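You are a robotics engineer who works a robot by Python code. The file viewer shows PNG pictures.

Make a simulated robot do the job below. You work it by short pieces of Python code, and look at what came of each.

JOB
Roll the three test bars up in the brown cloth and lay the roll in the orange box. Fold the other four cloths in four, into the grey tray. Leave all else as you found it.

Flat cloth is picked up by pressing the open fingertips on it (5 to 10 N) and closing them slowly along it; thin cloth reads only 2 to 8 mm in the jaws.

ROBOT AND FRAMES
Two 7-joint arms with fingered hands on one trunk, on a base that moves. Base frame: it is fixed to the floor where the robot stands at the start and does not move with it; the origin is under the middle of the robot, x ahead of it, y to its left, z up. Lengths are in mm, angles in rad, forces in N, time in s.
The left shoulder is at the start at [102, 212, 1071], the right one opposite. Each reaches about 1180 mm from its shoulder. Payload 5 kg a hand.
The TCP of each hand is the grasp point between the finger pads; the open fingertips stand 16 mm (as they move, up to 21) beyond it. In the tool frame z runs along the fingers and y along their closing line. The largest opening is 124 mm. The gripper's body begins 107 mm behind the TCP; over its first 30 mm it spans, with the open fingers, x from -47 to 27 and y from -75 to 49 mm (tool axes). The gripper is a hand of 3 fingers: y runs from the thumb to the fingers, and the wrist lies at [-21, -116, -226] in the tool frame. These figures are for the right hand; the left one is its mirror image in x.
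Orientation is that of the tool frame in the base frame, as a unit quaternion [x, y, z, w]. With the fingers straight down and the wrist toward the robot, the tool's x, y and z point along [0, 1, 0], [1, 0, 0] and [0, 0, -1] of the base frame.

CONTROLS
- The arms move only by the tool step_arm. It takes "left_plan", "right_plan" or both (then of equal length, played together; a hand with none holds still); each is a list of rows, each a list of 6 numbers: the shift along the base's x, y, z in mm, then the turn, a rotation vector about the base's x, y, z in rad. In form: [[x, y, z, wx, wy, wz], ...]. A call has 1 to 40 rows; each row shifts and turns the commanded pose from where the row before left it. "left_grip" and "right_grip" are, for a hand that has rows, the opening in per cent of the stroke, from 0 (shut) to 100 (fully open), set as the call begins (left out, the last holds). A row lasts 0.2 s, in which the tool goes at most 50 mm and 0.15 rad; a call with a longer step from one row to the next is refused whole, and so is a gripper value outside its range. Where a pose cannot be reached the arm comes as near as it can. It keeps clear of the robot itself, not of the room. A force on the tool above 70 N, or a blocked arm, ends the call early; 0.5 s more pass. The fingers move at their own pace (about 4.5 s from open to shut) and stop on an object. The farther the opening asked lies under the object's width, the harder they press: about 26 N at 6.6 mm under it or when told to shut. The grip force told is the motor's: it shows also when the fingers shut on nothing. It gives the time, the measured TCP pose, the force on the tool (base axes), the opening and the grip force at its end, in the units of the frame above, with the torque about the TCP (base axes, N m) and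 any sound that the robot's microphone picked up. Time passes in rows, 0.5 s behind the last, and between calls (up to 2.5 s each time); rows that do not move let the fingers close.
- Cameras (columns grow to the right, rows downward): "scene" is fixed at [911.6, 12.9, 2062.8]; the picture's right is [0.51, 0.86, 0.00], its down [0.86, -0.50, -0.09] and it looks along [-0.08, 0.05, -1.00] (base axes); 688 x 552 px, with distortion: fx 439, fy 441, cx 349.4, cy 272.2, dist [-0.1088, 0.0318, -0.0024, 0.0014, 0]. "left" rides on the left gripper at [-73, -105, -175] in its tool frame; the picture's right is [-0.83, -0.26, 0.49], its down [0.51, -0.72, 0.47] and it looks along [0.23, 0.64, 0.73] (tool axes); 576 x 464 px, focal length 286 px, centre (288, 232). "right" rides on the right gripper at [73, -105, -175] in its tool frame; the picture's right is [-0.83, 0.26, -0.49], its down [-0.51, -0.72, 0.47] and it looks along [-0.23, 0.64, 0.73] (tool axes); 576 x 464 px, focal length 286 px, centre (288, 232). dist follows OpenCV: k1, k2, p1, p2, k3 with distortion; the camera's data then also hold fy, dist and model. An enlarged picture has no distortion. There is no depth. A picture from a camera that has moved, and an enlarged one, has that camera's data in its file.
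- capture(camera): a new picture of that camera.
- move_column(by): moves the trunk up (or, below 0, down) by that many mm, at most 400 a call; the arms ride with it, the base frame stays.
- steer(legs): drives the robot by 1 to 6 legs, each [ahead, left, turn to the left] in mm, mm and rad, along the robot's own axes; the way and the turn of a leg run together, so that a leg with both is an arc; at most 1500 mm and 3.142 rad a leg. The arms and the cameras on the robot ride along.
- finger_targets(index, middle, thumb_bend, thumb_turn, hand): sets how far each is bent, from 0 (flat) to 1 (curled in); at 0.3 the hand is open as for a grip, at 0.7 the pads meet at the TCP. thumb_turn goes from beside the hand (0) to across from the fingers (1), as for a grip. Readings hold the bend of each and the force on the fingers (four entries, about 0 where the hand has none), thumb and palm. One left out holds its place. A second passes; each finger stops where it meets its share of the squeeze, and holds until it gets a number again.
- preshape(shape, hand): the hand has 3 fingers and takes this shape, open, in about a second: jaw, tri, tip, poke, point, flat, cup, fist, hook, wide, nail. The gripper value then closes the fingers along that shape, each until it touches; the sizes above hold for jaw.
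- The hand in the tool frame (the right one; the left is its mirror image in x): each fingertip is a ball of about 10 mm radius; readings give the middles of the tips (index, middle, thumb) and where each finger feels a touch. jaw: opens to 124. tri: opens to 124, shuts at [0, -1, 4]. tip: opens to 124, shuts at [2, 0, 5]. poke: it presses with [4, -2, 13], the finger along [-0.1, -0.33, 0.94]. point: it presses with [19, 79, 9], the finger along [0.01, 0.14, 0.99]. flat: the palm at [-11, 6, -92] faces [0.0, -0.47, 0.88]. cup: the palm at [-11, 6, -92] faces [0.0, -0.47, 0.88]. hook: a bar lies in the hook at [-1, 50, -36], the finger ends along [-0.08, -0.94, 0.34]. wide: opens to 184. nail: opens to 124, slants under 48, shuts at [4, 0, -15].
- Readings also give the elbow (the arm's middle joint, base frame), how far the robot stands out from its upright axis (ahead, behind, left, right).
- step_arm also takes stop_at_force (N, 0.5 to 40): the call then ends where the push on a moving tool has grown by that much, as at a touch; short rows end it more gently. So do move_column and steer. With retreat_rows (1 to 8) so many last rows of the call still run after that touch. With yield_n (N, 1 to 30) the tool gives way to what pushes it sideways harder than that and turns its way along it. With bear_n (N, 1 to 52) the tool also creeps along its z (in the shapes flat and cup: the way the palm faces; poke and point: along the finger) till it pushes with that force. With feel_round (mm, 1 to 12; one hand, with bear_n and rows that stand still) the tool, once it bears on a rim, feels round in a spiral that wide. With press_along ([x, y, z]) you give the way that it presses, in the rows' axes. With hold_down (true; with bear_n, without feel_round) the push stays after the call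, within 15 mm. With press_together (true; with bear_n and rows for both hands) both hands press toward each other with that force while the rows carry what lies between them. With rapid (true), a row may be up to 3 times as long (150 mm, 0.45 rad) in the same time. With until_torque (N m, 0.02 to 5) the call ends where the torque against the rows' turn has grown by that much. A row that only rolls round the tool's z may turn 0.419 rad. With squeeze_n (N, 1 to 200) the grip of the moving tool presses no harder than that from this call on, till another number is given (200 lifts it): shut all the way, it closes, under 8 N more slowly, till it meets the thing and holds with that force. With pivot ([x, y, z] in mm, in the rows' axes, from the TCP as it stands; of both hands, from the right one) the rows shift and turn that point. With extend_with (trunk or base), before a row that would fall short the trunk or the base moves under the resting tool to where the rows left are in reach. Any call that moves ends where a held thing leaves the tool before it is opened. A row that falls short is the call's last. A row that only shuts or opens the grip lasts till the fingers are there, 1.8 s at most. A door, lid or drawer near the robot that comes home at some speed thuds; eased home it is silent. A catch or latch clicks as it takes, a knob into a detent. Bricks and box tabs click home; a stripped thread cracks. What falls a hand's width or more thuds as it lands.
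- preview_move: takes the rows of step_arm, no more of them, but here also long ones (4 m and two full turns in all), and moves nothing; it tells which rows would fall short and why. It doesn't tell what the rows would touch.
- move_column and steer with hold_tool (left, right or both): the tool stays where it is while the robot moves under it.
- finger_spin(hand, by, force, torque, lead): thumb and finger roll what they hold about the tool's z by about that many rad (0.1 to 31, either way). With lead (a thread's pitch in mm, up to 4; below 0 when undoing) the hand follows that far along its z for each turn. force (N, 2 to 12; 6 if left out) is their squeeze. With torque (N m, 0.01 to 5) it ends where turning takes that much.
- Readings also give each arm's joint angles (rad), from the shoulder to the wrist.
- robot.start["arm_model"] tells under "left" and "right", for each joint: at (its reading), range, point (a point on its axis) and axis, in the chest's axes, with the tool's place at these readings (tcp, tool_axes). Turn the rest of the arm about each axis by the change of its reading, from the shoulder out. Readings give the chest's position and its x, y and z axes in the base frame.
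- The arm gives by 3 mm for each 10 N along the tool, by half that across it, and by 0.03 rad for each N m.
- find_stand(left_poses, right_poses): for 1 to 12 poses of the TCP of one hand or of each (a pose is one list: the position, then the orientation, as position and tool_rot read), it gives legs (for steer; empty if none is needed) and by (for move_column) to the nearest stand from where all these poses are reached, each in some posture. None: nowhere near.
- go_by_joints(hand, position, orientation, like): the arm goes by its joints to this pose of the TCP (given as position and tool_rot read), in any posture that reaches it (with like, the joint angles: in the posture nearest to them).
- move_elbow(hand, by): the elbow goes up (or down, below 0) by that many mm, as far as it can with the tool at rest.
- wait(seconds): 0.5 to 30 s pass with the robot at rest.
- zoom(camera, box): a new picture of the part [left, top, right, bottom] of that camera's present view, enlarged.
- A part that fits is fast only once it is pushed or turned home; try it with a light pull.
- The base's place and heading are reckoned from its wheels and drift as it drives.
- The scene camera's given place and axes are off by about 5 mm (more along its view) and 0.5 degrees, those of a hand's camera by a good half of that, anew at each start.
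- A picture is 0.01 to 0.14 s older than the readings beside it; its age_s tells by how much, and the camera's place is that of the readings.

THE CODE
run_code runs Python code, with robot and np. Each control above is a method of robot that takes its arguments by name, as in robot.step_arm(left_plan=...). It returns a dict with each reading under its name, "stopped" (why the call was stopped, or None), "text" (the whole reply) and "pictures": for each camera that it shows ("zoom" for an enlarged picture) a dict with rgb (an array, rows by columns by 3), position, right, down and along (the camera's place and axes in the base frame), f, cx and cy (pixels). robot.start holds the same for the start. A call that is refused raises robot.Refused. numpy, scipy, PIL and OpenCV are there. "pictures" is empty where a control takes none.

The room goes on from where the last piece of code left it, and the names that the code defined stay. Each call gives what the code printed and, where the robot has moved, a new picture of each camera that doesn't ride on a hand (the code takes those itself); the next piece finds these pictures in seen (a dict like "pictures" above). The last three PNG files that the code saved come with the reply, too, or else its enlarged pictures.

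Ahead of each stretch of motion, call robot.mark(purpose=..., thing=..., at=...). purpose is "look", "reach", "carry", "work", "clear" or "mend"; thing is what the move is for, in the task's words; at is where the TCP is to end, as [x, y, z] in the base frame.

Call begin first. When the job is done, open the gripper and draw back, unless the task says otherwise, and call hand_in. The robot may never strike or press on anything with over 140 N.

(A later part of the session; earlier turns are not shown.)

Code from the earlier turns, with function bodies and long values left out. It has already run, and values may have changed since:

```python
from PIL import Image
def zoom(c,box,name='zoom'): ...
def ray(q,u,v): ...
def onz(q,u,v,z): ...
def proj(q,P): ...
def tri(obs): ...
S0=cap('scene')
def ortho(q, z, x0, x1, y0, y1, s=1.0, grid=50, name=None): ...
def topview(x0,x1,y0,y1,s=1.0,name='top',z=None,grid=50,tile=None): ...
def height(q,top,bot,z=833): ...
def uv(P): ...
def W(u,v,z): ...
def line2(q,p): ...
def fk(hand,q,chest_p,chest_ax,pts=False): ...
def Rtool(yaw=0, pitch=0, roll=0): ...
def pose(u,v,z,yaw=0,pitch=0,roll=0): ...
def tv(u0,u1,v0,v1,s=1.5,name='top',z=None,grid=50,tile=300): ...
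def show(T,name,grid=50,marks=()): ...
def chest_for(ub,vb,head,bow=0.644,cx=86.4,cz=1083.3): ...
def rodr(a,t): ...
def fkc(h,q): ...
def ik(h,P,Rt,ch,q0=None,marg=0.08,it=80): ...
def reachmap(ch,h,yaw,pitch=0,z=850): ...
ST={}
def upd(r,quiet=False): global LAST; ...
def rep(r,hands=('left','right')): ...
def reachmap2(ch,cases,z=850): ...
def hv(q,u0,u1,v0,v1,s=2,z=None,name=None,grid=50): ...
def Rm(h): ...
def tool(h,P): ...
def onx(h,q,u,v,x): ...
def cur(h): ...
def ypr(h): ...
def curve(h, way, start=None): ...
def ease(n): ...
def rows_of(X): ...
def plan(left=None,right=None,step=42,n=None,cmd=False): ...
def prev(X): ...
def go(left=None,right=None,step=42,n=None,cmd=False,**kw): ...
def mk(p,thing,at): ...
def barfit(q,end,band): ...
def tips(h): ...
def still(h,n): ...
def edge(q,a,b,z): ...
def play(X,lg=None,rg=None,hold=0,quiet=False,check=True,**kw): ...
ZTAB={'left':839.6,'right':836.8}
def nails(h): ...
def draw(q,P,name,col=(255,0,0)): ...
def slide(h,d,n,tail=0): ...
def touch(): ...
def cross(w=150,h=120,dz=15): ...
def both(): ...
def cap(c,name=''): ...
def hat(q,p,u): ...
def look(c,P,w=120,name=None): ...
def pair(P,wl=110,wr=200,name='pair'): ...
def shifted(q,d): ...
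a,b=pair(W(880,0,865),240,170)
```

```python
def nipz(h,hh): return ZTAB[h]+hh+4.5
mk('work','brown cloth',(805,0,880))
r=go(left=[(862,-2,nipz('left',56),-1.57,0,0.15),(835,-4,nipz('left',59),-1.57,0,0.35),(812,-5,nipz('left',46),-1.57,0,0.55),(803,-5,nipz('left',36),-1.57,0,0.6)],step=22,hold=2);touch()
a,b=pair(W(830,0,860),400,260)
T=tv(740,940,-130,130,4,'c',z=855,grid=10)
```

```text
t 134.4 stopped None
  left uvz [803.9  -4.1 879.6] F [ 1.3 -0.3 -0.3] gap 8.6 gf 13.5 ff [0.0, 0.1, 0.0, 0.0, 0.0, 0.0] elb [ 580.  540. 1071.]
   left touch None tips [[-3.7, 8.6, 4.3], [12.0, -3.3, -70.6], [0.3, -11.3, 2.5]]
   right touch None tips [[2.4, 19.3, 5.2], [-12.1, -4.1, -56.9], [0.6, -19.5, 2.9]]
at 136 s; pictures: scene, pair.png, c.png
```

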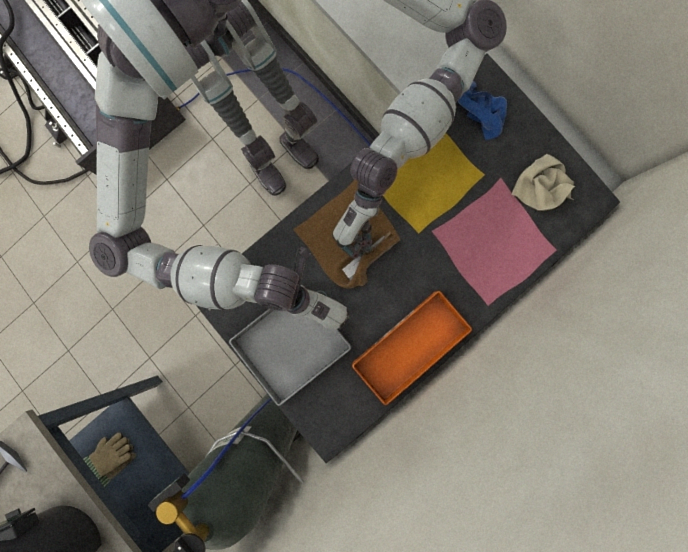

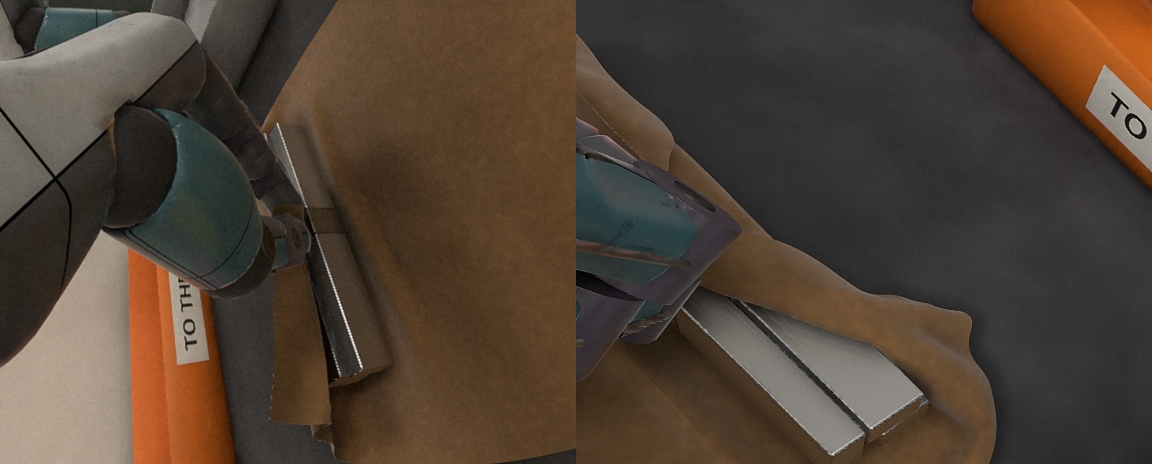

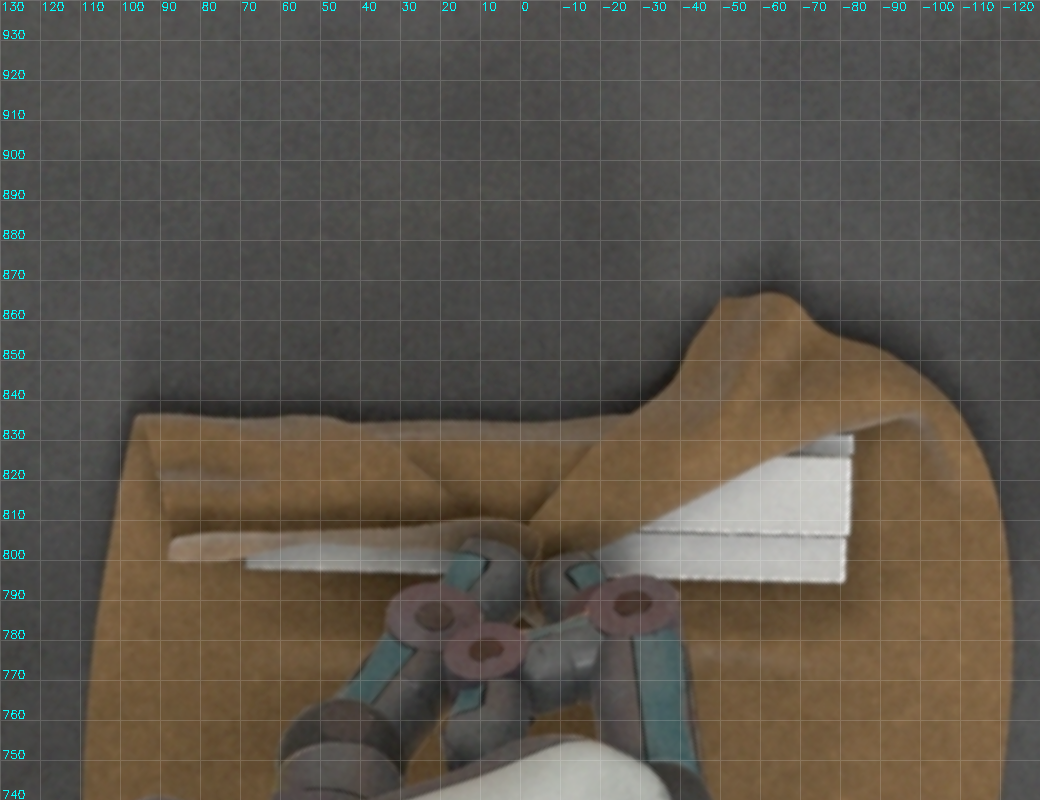

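```python
b=look('right',W(850,-60,850),170,'b');c=look('scene',W(830,-20,855),75,'c');a=look('left',W(815,60,860),170,'a')
```

```text
at 140 s; pictures: b.png, c.png, a.png
```

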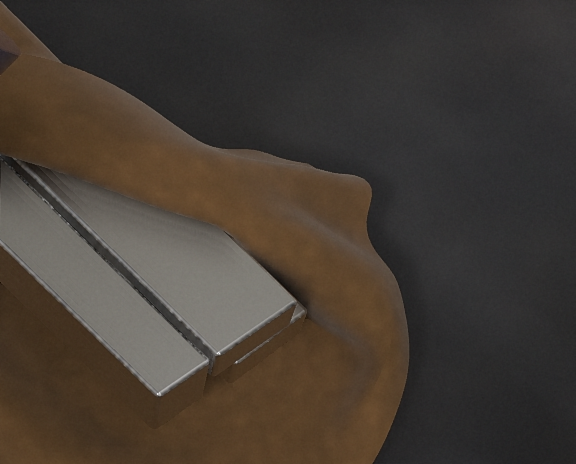

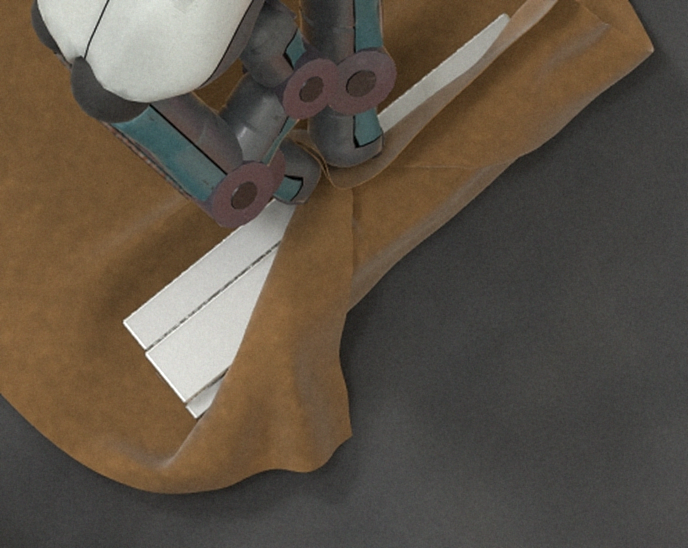

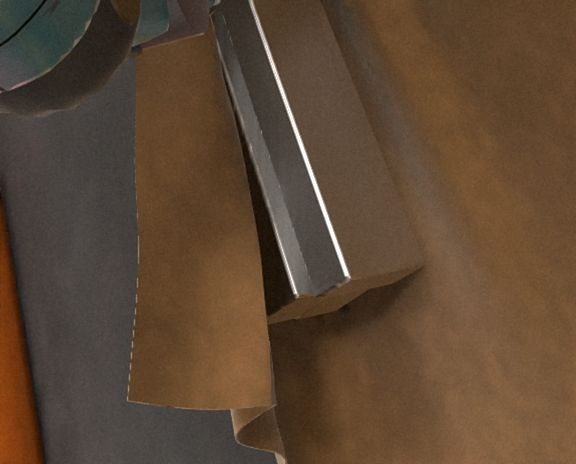

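```python
mk('clear','brown cloth',(795,-5,915))
r=go(left=[(800,-5,880,-1.57,0,0.6)],n=3,lg=32,quiet=True)
mk('mend','brown cloth',(856,-66,900))
r=go(left=[(790,-8,905,-1.57,0,0.45),(815,-40,928,-1.57,0,0.15),(856,-66,905,-1.57,0,0)],right=[(865,-160,930,0.35,0,0),(780,-165,945,0.8,0,0),(660,-190,935,1.4,0,0)],lg=62,step=36)
a=look('left',W(850,-50,850),240,'a');T=tv(740,940,-130,130,4,'c',z=855,grid=10)
```

```text
t 144.7 stopped None
  left uvz [856.5 -65.9 905.1] F [-0.6 -0.3 -0.4] gap 60.2 gf 0.1 ff [0.0, 0.1, 0.1, 0.1, 0.1, 0.0] elb [ 653.  428. 1113.]
  right uvz [ 660.  -189.9  934.8] F [ 0.2 -0.6  0.1] gap 23.0 gf 0.2 ff [0.1, 0.1, 0.0, 0.0, 0.1, 0.0] elb [ 310. -575. 1107.]
at 145 s; pictures: scene, a.png, c.png
```

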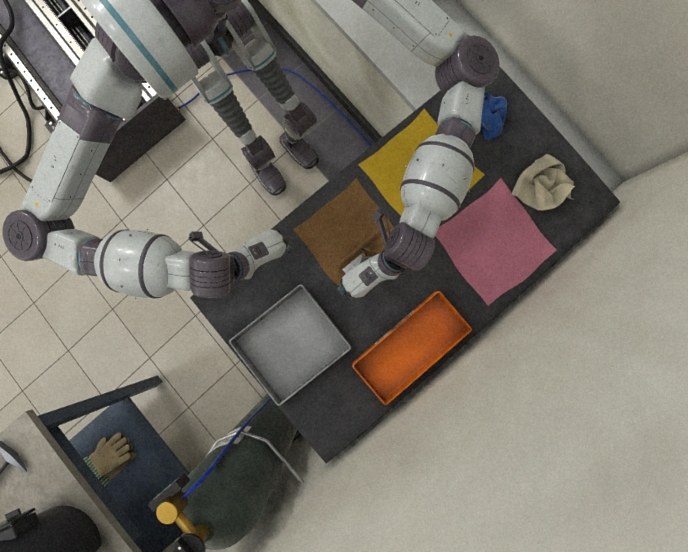

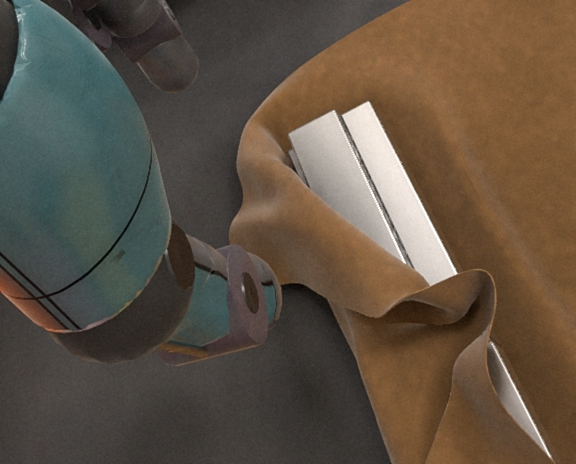

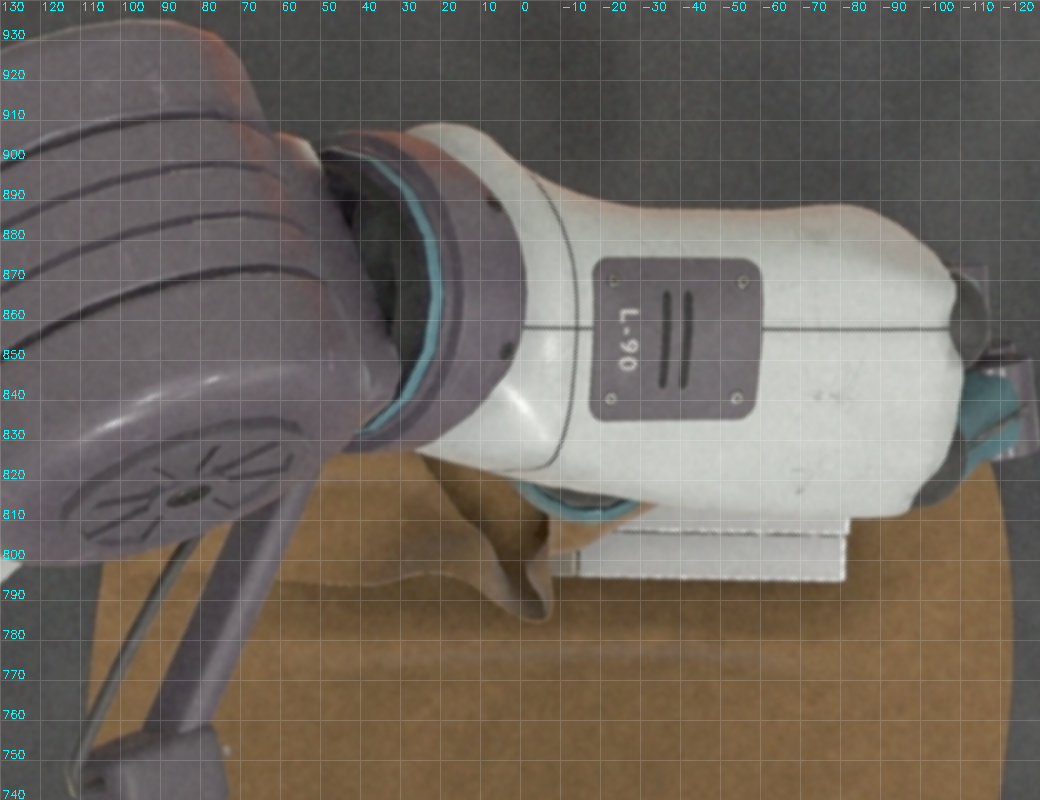

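```python
for p in [(300,285),(283,287),(230,228),(237,165),(255,112),(289,133),(369,102)]: print(p,uv(onz(a,*p,848)).round(),uv(onz(a,*p,860)).round())
r=go(left=[(859,-68,857,-1.57,0,0)],n=4);touch()
r=play({'left':still('left',11)},lg=0,bear_n=3,squeeze_n=7);touch()
a=look('left',W(850,-60,850),200,'a');cap('right')
```

```text
(300, 285) [854. -33. 848.] [850. -29. 860.]
(283, 287) [860. -35. 848.] [856. -31. 860.]
(230, 228) [871. -62. 848.] [867. -57. 860.]
(237, 165) [860. -84. 848.] [857. -77. 860.]
(255, 112) [ 846. -100.  848.] [843. -93. 860.]
(289, 133) [837. -85. 848.] [834. -79. 860.]
(369, 102) [804. -81. 848.] [803. -75. 860.]
t 146.0 stopped None
  left uvz [858.7 -67.8 857. ] F [-0.3  0.1 -0.2] gap 60.2 gf 0.1 ff [0.1, 0.0, 0.0, 0.0, 0.0, 0.0] elb [ 644.  423. 1085.]
   left touch None tips [[-0.3, 41.4, 4.4], [12.9, -4.9, -56.8], [0.3, -41.9, 4.0]]
   right touch None tips [[2.4, 19.3, 5.2], [-12.1, -4.1, -56.9], [0.6, -19.5, 2.9]]
t 150.8 stopped None
  left uvz [859.4 -68.6 856.1] F [-0.1 -0.7  2.2] gap 0.0 gf 7.3 ff [0.0, 0.0, 0.0, 0.1, 2.6, 0.0] elb [ 644.  422. 1085.]
   left touch [None, None, [-3.7, -19.5, 16.3]] tips [[-4.4, 4.8, 5.2], [12.1, -3.0, -70.9], [0.0, -12.7, 4.8]]
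   right touch None tips [[2.4, 19.3, 5.2], [-12.1, -4.1, -56.9], [0.6, -19.5, 2.9]]
at 151 s; pictures: scene, a.png, right.png
```

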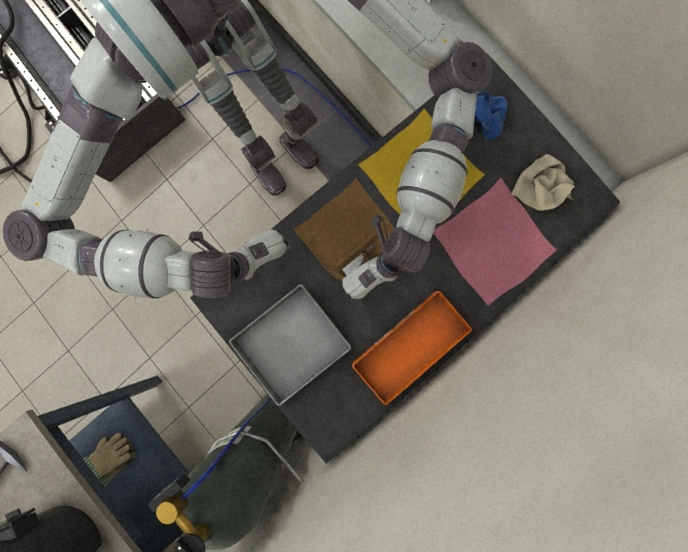

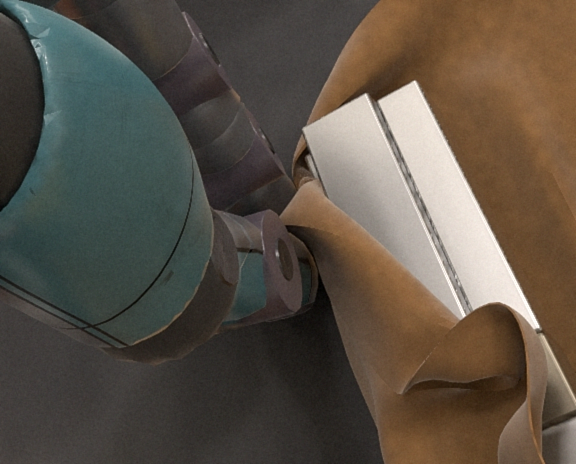

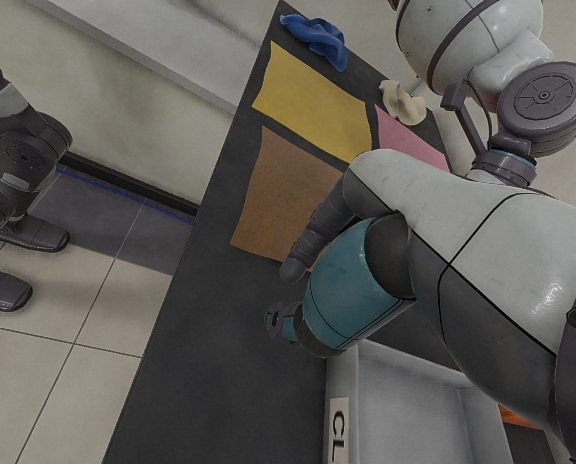

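```python
mk('work','brown cloth',(803,-85,881))
r=go(left=[(857,-70,nipz('left',32),-1.57,0,0.05),(840,-76,nipz('left',44),-1.57,0,0.2),(815,-83,nipz('left',41),-1.57,0,0.4),(803,-86,nipz('left',37),-1.57,0,0.5)],step=20,lg=0,squeeze_n=10);touch()
a=look('left',W(815,-50,855),300,'a');T=tv(740,940,-130,130,4,'c',z=855,grid=10)
```

```text
t 154.1 stopped None
  left uvz [802.6 -85.4 880.5] F [0.  0.  1.8] gap 0.0 gf 6.3 ff [0.0, 0.0, 0.1, 0.1, 2.2, 0.0] elb [ 622.  465. 1072.]
   left touch [None, None, [-4.3, -20.5, 17.7]] tips [[-4.3, 4.3, 4.7], [12.1, -3.0, -70.9], [0.8, -15.5, 4.6]]
   right touch None tips [[2.4, 19.3, 5.2], [-12.1, -4.1, -56.9], [0.6, -19.5, 2.9]]
at 154 s; pictures: scene, a.png, c.png
```

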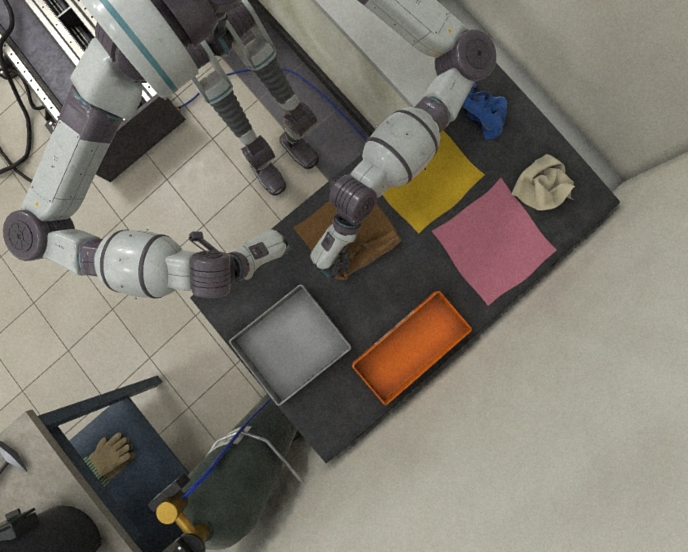

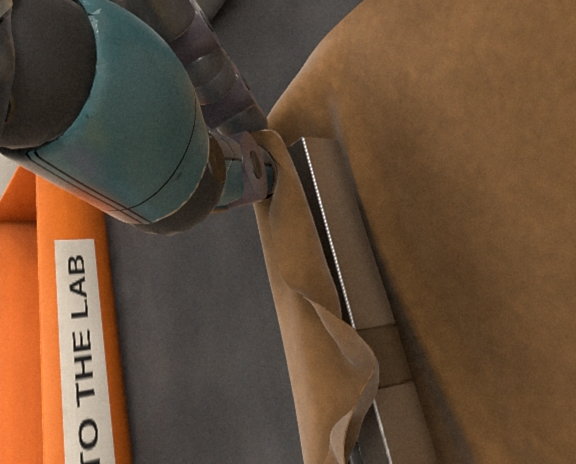

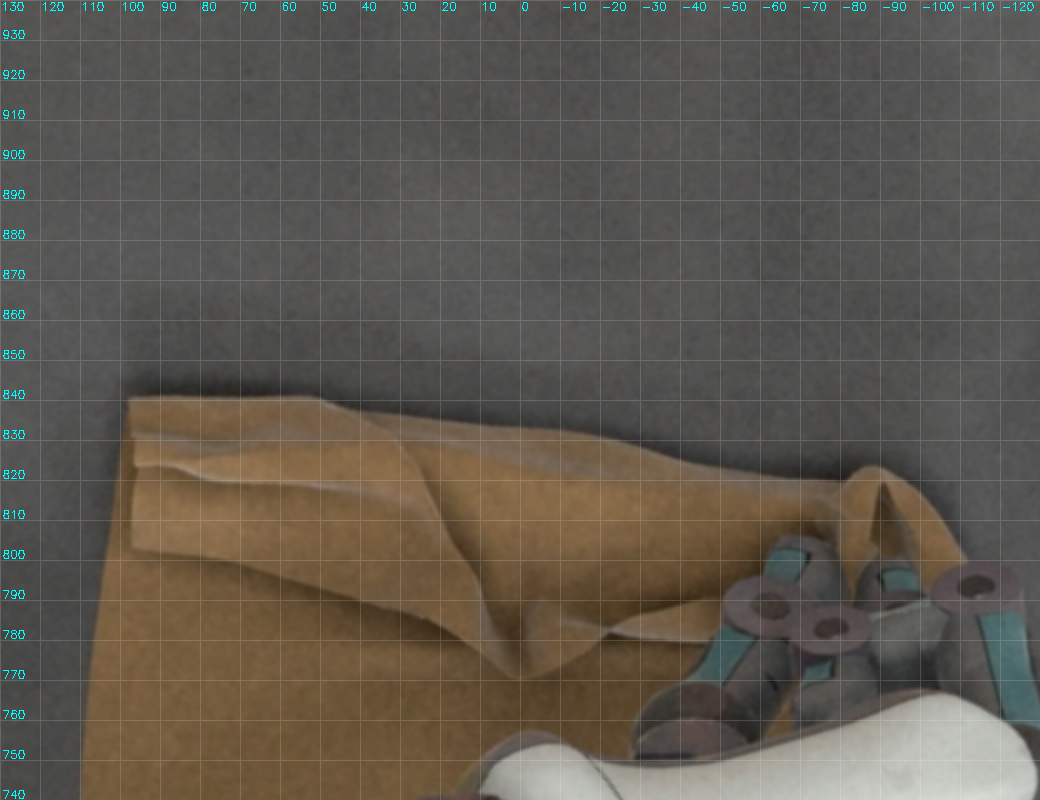

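```python
mk('clear','brown cloth',(790,-80,915))
r=go(left=[(802,-86,884,-1.57,0,0.5)],n=3,lg=30,quiet=True)
mk('reach','brown cloth',(636,82,890))
r=go(left=[(792,-82,910,-1.57,0,0.4),(740,20,925,-1.57,0,0.15),(660,80,910,-1.57,0,0),(640,86,890,-1.57,0,0)],right=[(645,-150,920,1.5,0,0),(636,-80,888,1.57,0,0)],lg=44,rg=44,step=38)
both();T=tv(580,900,-150,150,3,'c',z=845,grid=25)
```

```text
t 158.0 stopped None
  left uvz [640.7  86.6 889.8] F [-0.1 -0.2 -0.4] gap 43.5 gf 0.0 ff [0.0, 0.0, 0.1, 0.0, 0.1, 0.1] elb [ 528.  624. 1110.]
  right uvz [636.  -80.1 888.7] F [ 0.3 -0.2 -0.1] gap 44.6 gf 0.0 ff [0.0, 0.0, 0.1, 0.0, 0.0, 0.1] elb [ 367. -516. 1019.]
at 158 s; pictures: scene, both.png, c.png
```

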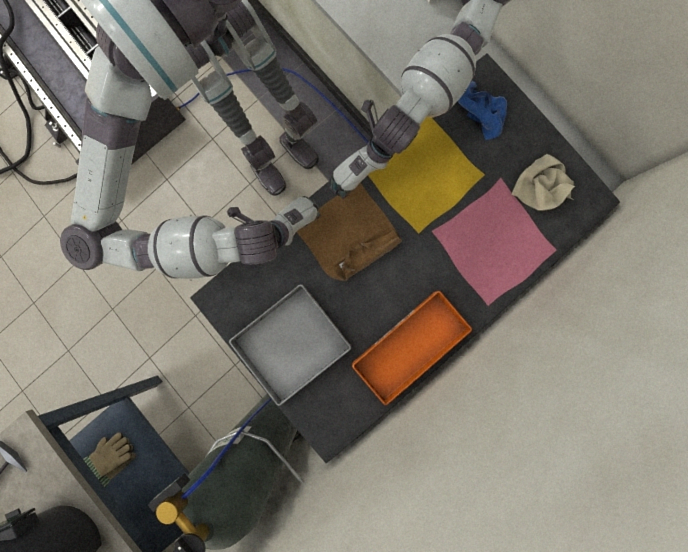

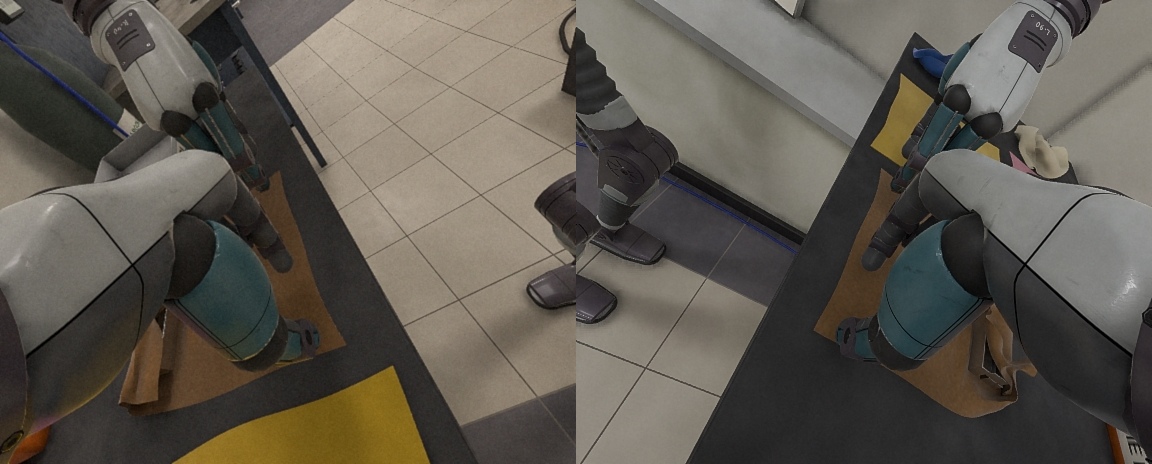

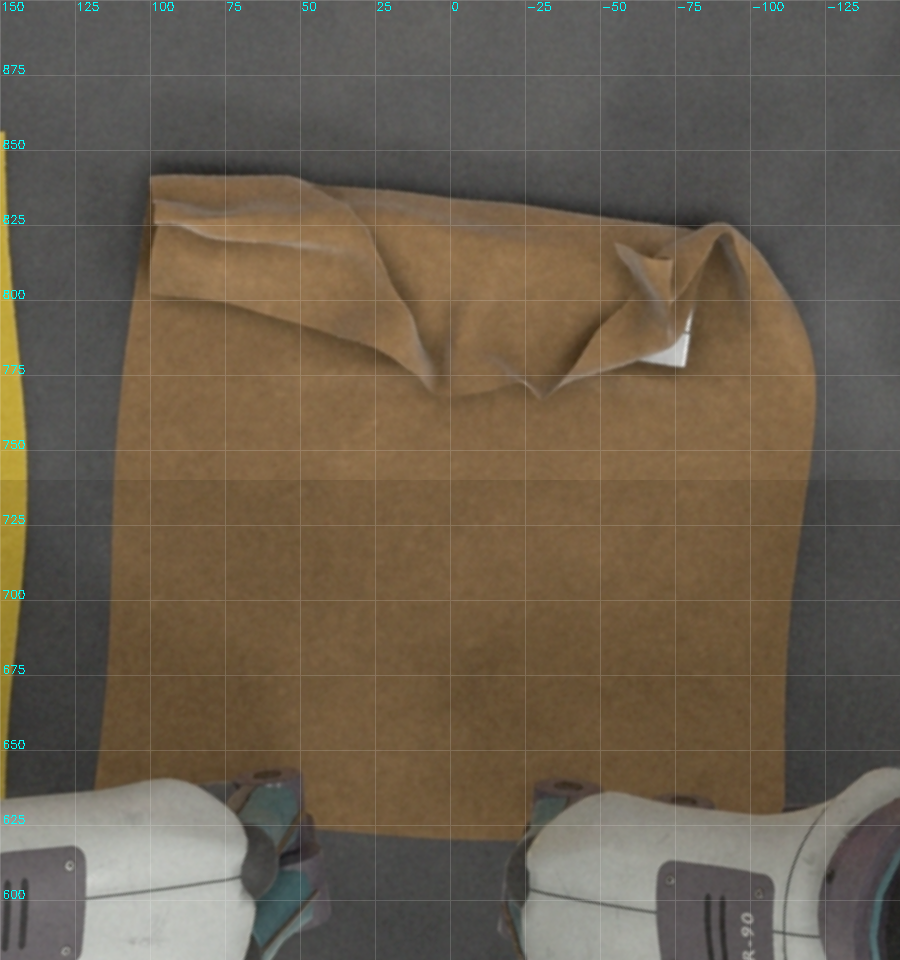

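```python
Lf,Rf=both()
print([uv(onz(Lf,*p,840.6)).round(1) for p in [(346,346),(318,292),(296,235),(281,171),(240,385)]])
print([uv(onz(Rf,*p,837.8)).round(1) for p in [(238,331),(266,277),(287,235),(305,168),(340,385)]])
print(uv(nails('left')),uv(nails('right')))
a=zoom('left',[250,220,400,380],'a');b=zoom('right',[180,220,330,380],'b')
```

```text
[array([626.4, 126.2, 840.6]), array([631.7,  74.8, 840.6]), array([631.6,   5.3, 840.6]), array([619.6, -97.6, 840.6]), array([727.8, 117.4, 840.6])]
[array([ 623.2, -104.8,  837.8]), array([629. , -48.4, 837.8]), array([634.2,   9.2, 837.8]), array([625.8, 125.1, 837.8]), array([ 728.1, -107.8,  837.8])]
[[639.526  53.064 872.574]
 [653.509  90.665 935.04 ]
 [640.361 124.86  871.609]] [[ 634.66   -46.13   872.341]
 [ 648.221  -82.608  934.078]
 [ 635.815 -117.429  872.668]]
at 158 s; pictures: both.png, a.png, b.png
```

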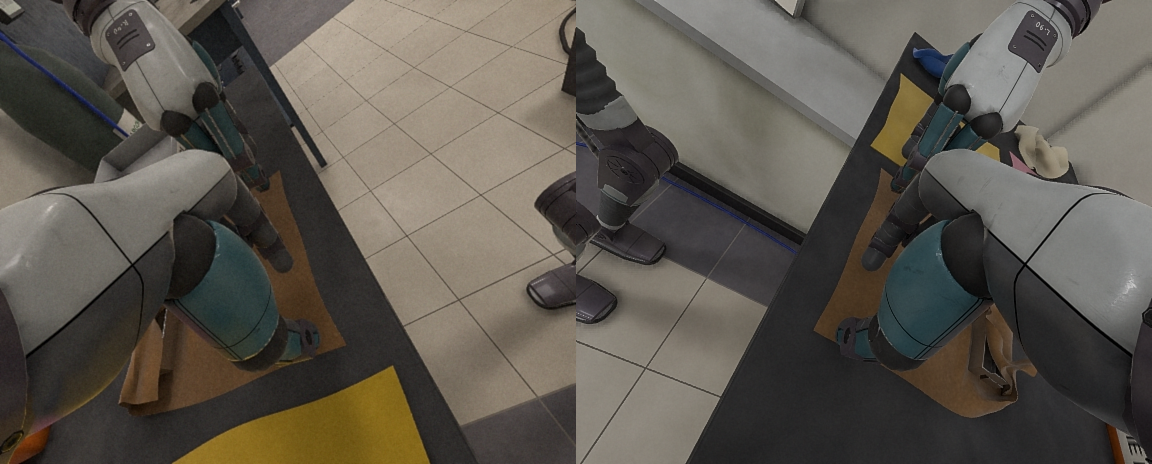

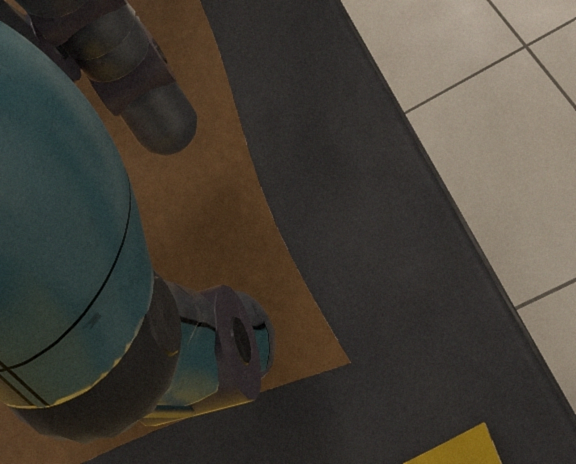

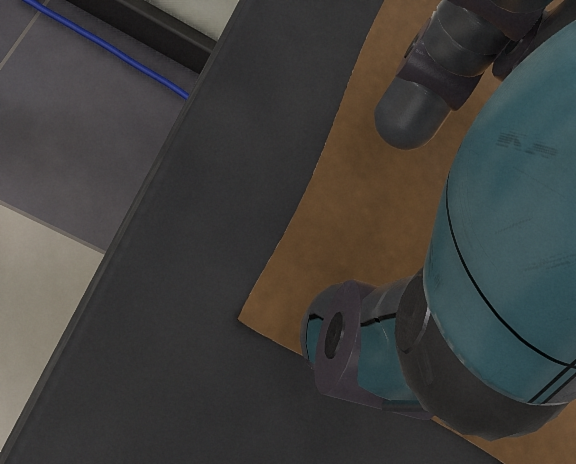

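```python
mk('reach','brown cloth',(641,-62,853))
r=go(left=[(643,83,870,-1.49,0.01,0),(643,83,855.5,-1.49,0.01,0)],right=[(641,-62,868,1.48,0.01,0),(641,-62,853,1.48,0.01,0)],n=5,lg=39,rg=39,quiet=True)
r=play({h:still(h,2) for h in('left','right')},bear_n=7);touch()
mk('work','brown cloth',(642,-45,853))
r=play({'left':slide('left',[1,-17,0],12,3),'right':slide('right',[1,17,0],12,3)},lg=0,rg=0,bear_n=7,squeeze_n=7);touch()
a=look('left',W(640,66,850),170);b=look('right',W(640,-45,850),170);Image.fromarray(np.hstack([a['rgb'],b['rgb']])).save('pair.png')
```

```text
t 160.2 stopped None
  left uvz [642.4  82.6 855.2] F [0.5 0.4 9.3] gap 40.2 gf 0.0 ff [2.6, 0.0, 0.0, 0.0, 4.5, 0.0] elb [ 519.  623. 1090.]
  right uvz [640.8 -61.5 854.5] F [ 1.3 -1.1  7.5] gap 38.9 gf 0.0 ff [2.1, 0.0, 0.0, 0.1, 2.9, 0.0] elb [ 360. -506.  999.]
   left touch [[-4.8, 32.0, 17.5], None, [-4.6, -34.5, 15.6]] tips [[-1.2, 28.7, 4.3], [13.0, -5.5, -56.7], [-0.1, -30.7, 3.0]]
   right touch [[5.0, 32.0, 16.1], None, [3.7, -35.1, 15.7]] tips [[0.8, 29.2, 5.0], [-12.1, -4.1, -56.9], [0.0, -31.1, 2.0]]
t 163.7 stopped None
  left uvz [642.8  65.7 856. ] F [-0.2  2.3  8. ] gap 0.0 gf 7.4 ff [0.0, 0.1, 0.0, 0.0, 8.6, 0.0] elb [ 530.  609. 1084.]
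  right uvz [640.7 -45.5 855. ] F [-0.2 -2.9  7.1] gap 0.0 gf 6.8 ff [0.0, 0.1, 0.0, 0.0, 0.1, 0.0] elb [ 370. -495.  989.]
   left touch [None, None, [-4.4, -18.3, 16.1]] tips [[-2.7, 7.2, 5.7], [12.8, -2.9, -71.6], [-0.1, -12.6, 5.5]]
   right touch None tips [[5.0, 2.1, 5.0], [-12.1, -2.7, -70.2], [-1.9, -11.2, 4.1]]
at 165 s; pictures: scene, pair.png
```

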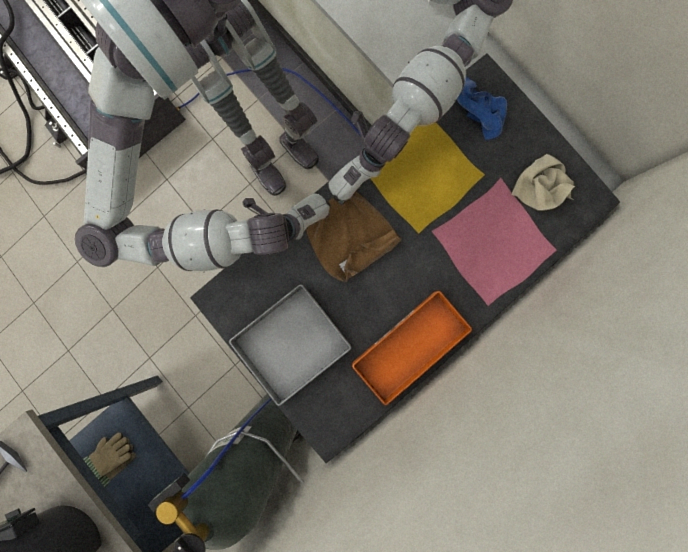

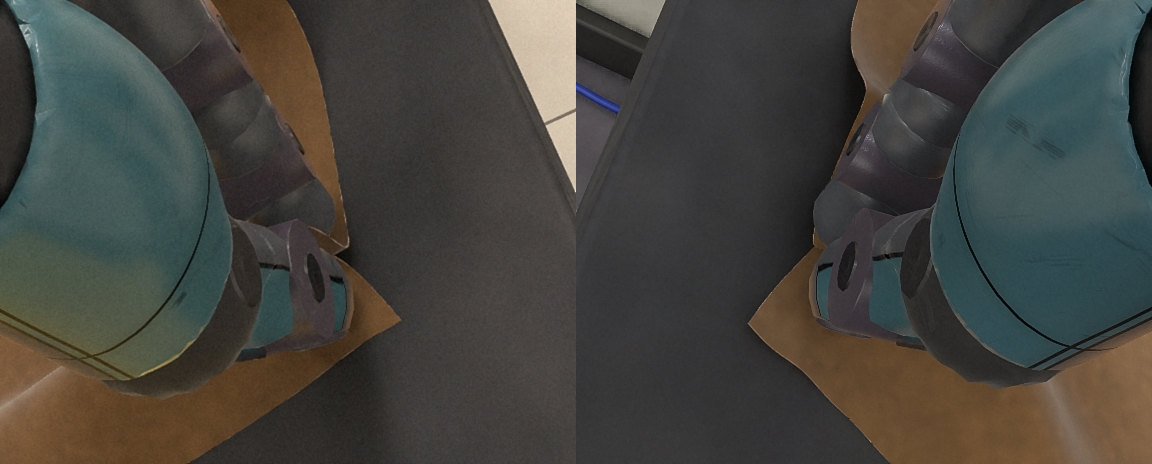

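```python
T=tv(580,860,-150,150,3,'c',z=845,grid=25);Lf,Rf=both();c=look('scene',W(650,10,850),70,'b')
```

```text
at 169 s; pictures: c.png, both.png, b.png
```

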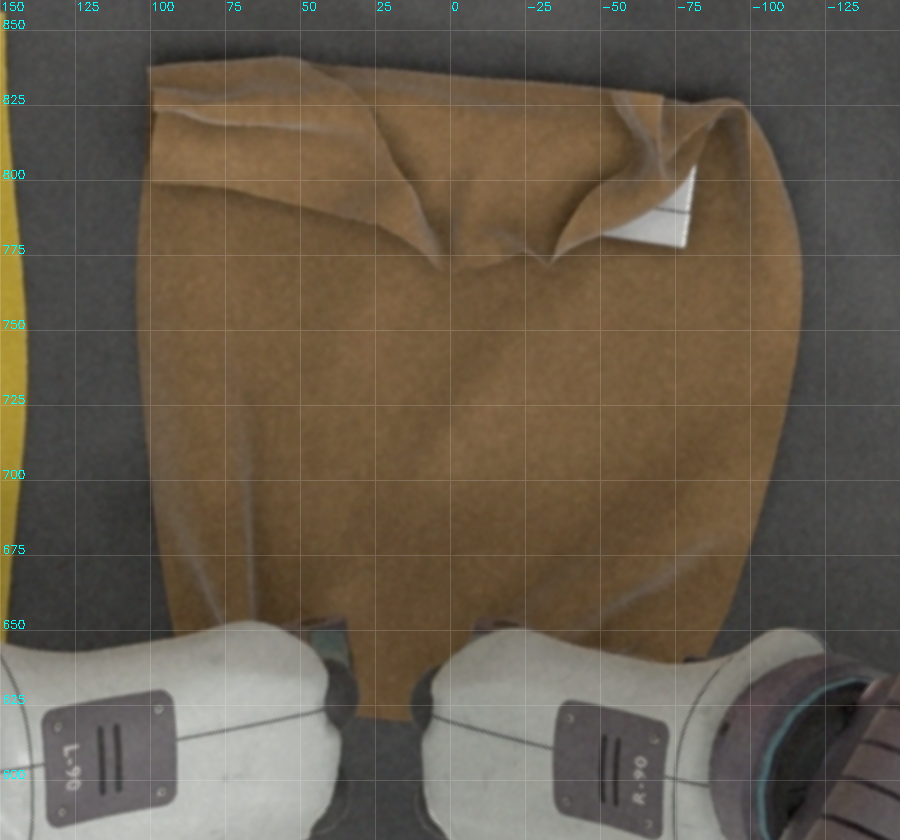

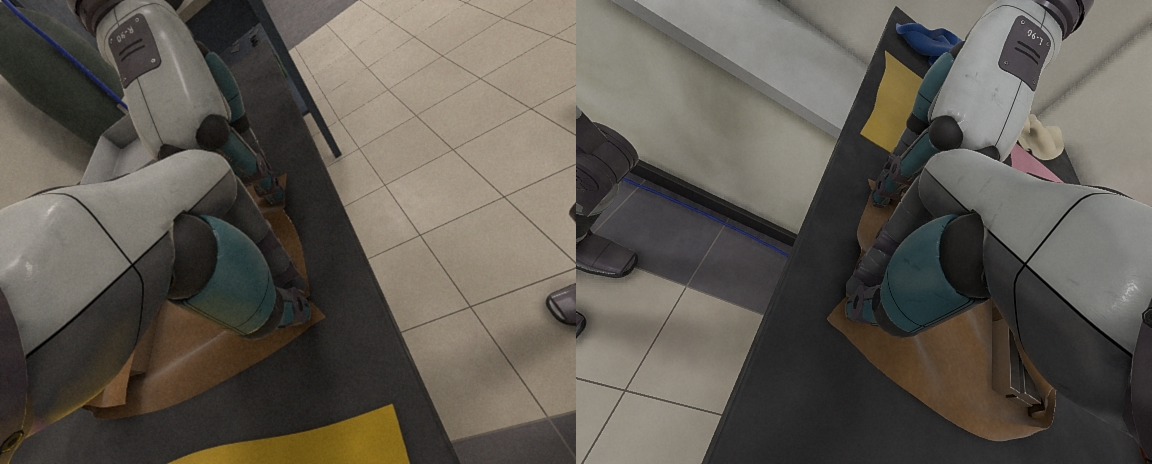

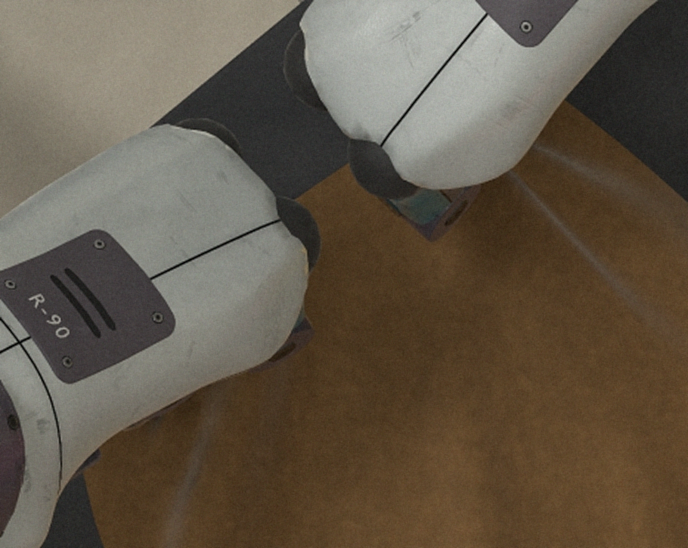

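```python
r=go(left=[(648,66,884,-1.49,0.01,0)],right=[(646,-46,883,1.48,0.01,0)],n=4);touch()
a=look('left',W(640,66,860),220);b=look('right',W(640,-45,860),220);Image.fromarray(np.hstack([a['rgb'],b['rgb']])).save('pair.png')
```

```text
t 173.0 stopped None
  left uvz [648.5  65.3 881. ] F [-0.2 -0.3 -0.7] gap 0.0 gf 6.7 ff [0.0, 0.0, 0.1, 0.0, 0.1, 0.0] elb [ 535.  609. 1094.]
  right uvz [646.9 -45.7 880.4] F [ 0.2 -0.3 -0.3] gap 0.0 gf 3.0 ff [0.0, 0.0, 0.0, 0.0, 0.0, 0.0] elb [ 381. -495.  996.]
   left touch None tips [[-2.7, 7.2, 5.7], [12.8, -2.9, -71.6], [1.4, -12.3, 4.4]]
   right touch None tips [[4.1, 7.0, 5.5], [-12.7, -3.9, -63.2], [-1.0, -10.4, 3.5]]
at 174 s; pictures: scene, pair.png
```

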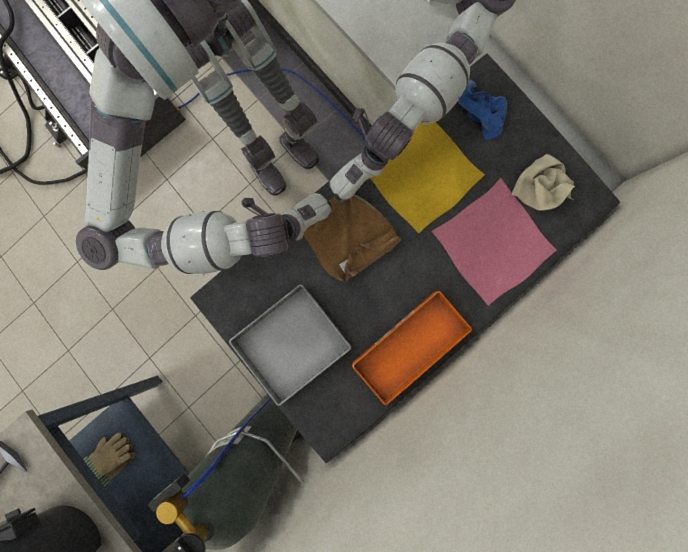

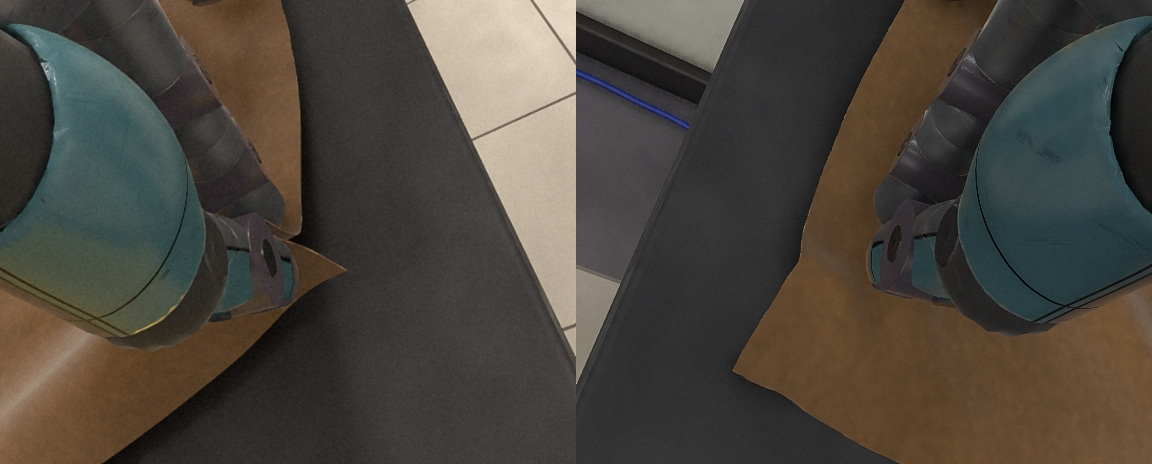

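```python
print([uv(onz(b,*p,837.8)).round(1) for p in [(157,371),(224,260),(235,195),(280,85),(320,463)]])
print([uv(onz(b,*p,850)).round(1) for p in [(224,260),(235,195),(280,85)]])
T=tv(580,860,-150,150,3,'c',z=845,grid=25)
```

```text
[array([619.5, -88. , 837.8]), array([629.1, -50.8, 837.8]), array([626.5, -28.6, 837.8]), array([631. ,  20.7, 837.8]), array([674.3, -97.3, 837.8])]
[array([625.5, -56.1, 850. ]), array([623.1, -35.1, 850. ]), array([627.3,  11.4, 850. ])]
at 176 s; pictures: c.png
```

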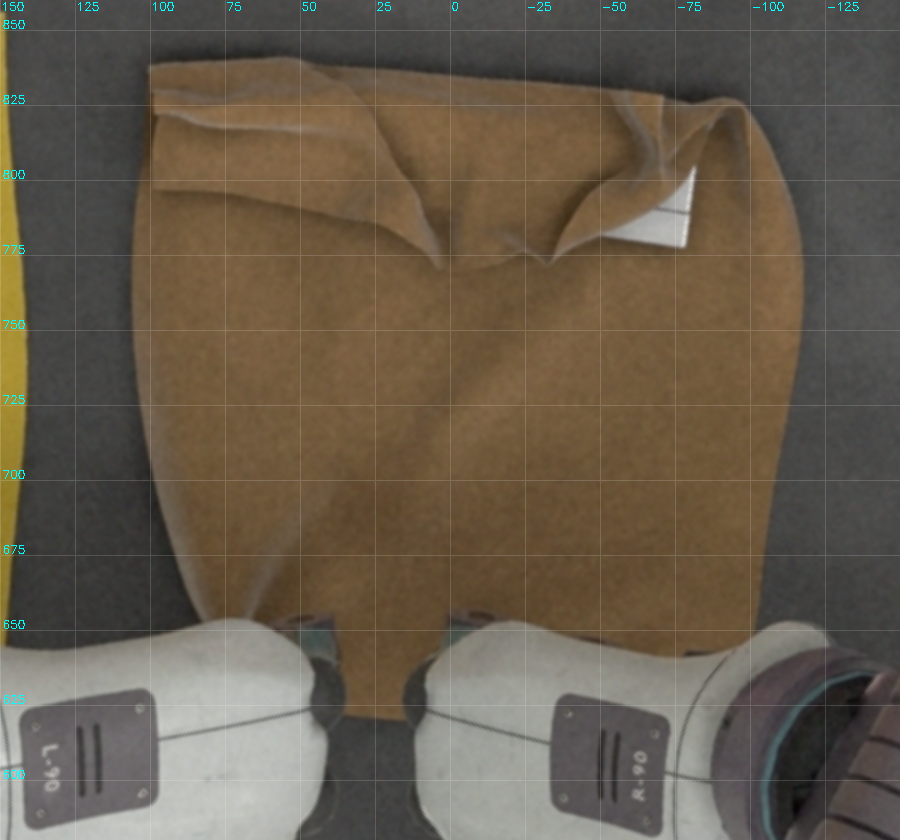

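```python
mk('mend','brown cloth',(639,-46,853))
r=go(left=[(646,68,868,-1.49,0.25,0)],right=[(639,-46,875,1.47,-0.02,0),(639,-46,853,1.47,-0.02,0)],n=8,rg=43,quiet=True)
r=play({'right':still('right',2)},bear_n=7);touch()
r=go(left=[(646,50,868,-1.49,0.25,0)],n=3,quiet=True)
r=play({'right':still('right',7)},rg=20,bear_n=7,squeeze_n=6);touch()
b=look('right',W(640,-45,850),170,'b')
```

```text
t 179.4 stopped None
  right uvz [638.5 -44.6 854.9] F [-1.7  0.1  6.9] gap 44.8 gf 0.2 ff [7.1, 0.0, 0.1, 0.1, 0.0, 0.1] elb [ 373. -494.  990.]
   left touch None tips [[-2.7, 7.2, 5.7], [12.8, -2.9, -71.6], [1.4, -12.3, 4.4]]
   right touch [[3.8, 33.3, 17.1], None, None] tips [[1.1, 31.2, 5.4], [-13.1, -5.4, -56.8], [-0.5, -32.8, 3.6]]
t 183.8 stopped None
  right uvz [638.7 -44.5 854.3] F [0.2 0.7 8.5] gap 14.9 gf 1.1 ff [8.4, 0.0, 0.0, 0.0, 0.1, 0.0] elb [ 373. -493.  989.]
   left touch None tips [[-2.7, 7.2, 5.7], [12.8, -2.9, -71.6], [1.4, -12.3, 4.4]]
   right touch [[7.5, 17.1, 15.5], None, None] tips [[3.3, 15.2, 5.8], [-12.7, -4.3, -61.9], [0.1, -17.3, 3.9]]
at 184 s; pictures: scene, b.png
```

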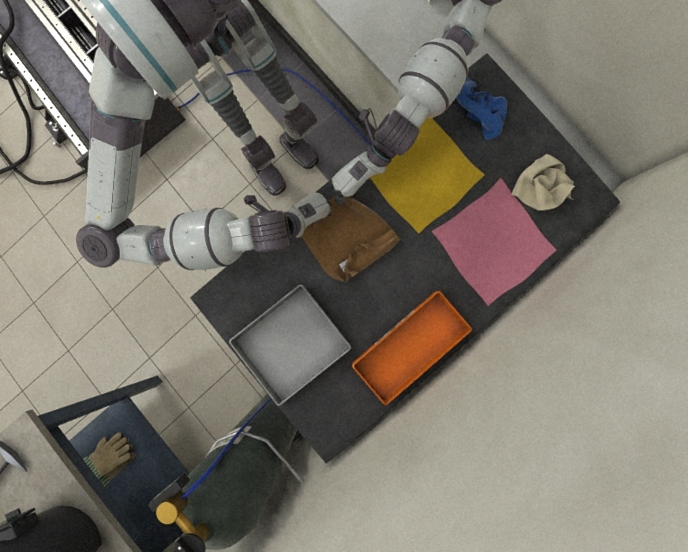

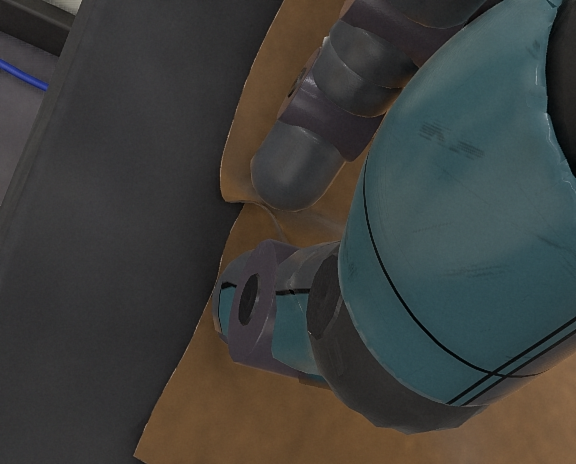

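```python
Cn=uv(onz(b,135,456,837.8));print(Cn,uv(onz(b,225,200,845)),uv(nails('right')),ypr('right'))
def balance(h):
    F=Rm(h).T@np.array(ST[h+'_ft_force']);Tq=Rm(h).T@np.array(ST[h+'_torque'])*1000
    print('  ',h,'Ftool',F.round(1),'Ttool',Tq.round(0),'centre y',((Tq[0]+16*F[1])/F[2]).round(1) if abs(F[2])>2 else None)
balance('right')
```

```text
[622.431 -95.46  837.8  ] [625.041 -40.689 845.   ] [[637.106 -27.853 836.737]
 [651.156 -47.826 904.731]
 [636.263 -66.964 837.759]] [ 1.467 -0.016  0.001]
   right Ftool [-0.1  0.6 -8.5] Ttool [-279.  120.  -22.] centre y 31.8
at 184 s; pictures: none, as the robot has not moved
```

```python
r=go(right=[(638.5,-48,863,1.47,0.0,0)],n=4,rg=45,hold=1,quiet=True)
r=go(right=[(638.5,-50,852.5,1.47,0.008,0)],n=2,quiet=True)
r=play({'right':still('right',3)},bear_n=10);touch();print(ypr('right'))
b=look('right',W(640,-50,845),190,'b')
```

```text
t 190.2 stopped None
  right uvz [638.2 -49.7 854.3] F [ 0.  -1.1 10. ] gap 45.4 gf 0.0 ff [2.0, 0.0, 0.0, 0.1, 3.8, 0.0] elb [ 365. -500.  993.]
   left touch None tips [[-2.7, 7.2, 5.7], [12.8, -2.9, -71.6], [1.4, -12.3, 4.4]]
   right touch [[4.1, 34.7, 17.9], None, [5.0, -37.9, 16.3]] tips [[0.8, 31.8, 4.1], [-13.2, -3.4, -56.2], [-0.1, -34.1, 3.1]]
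[ 1.467  0.008 -0.004]
at 191 s; pictures: scene, b.png
```

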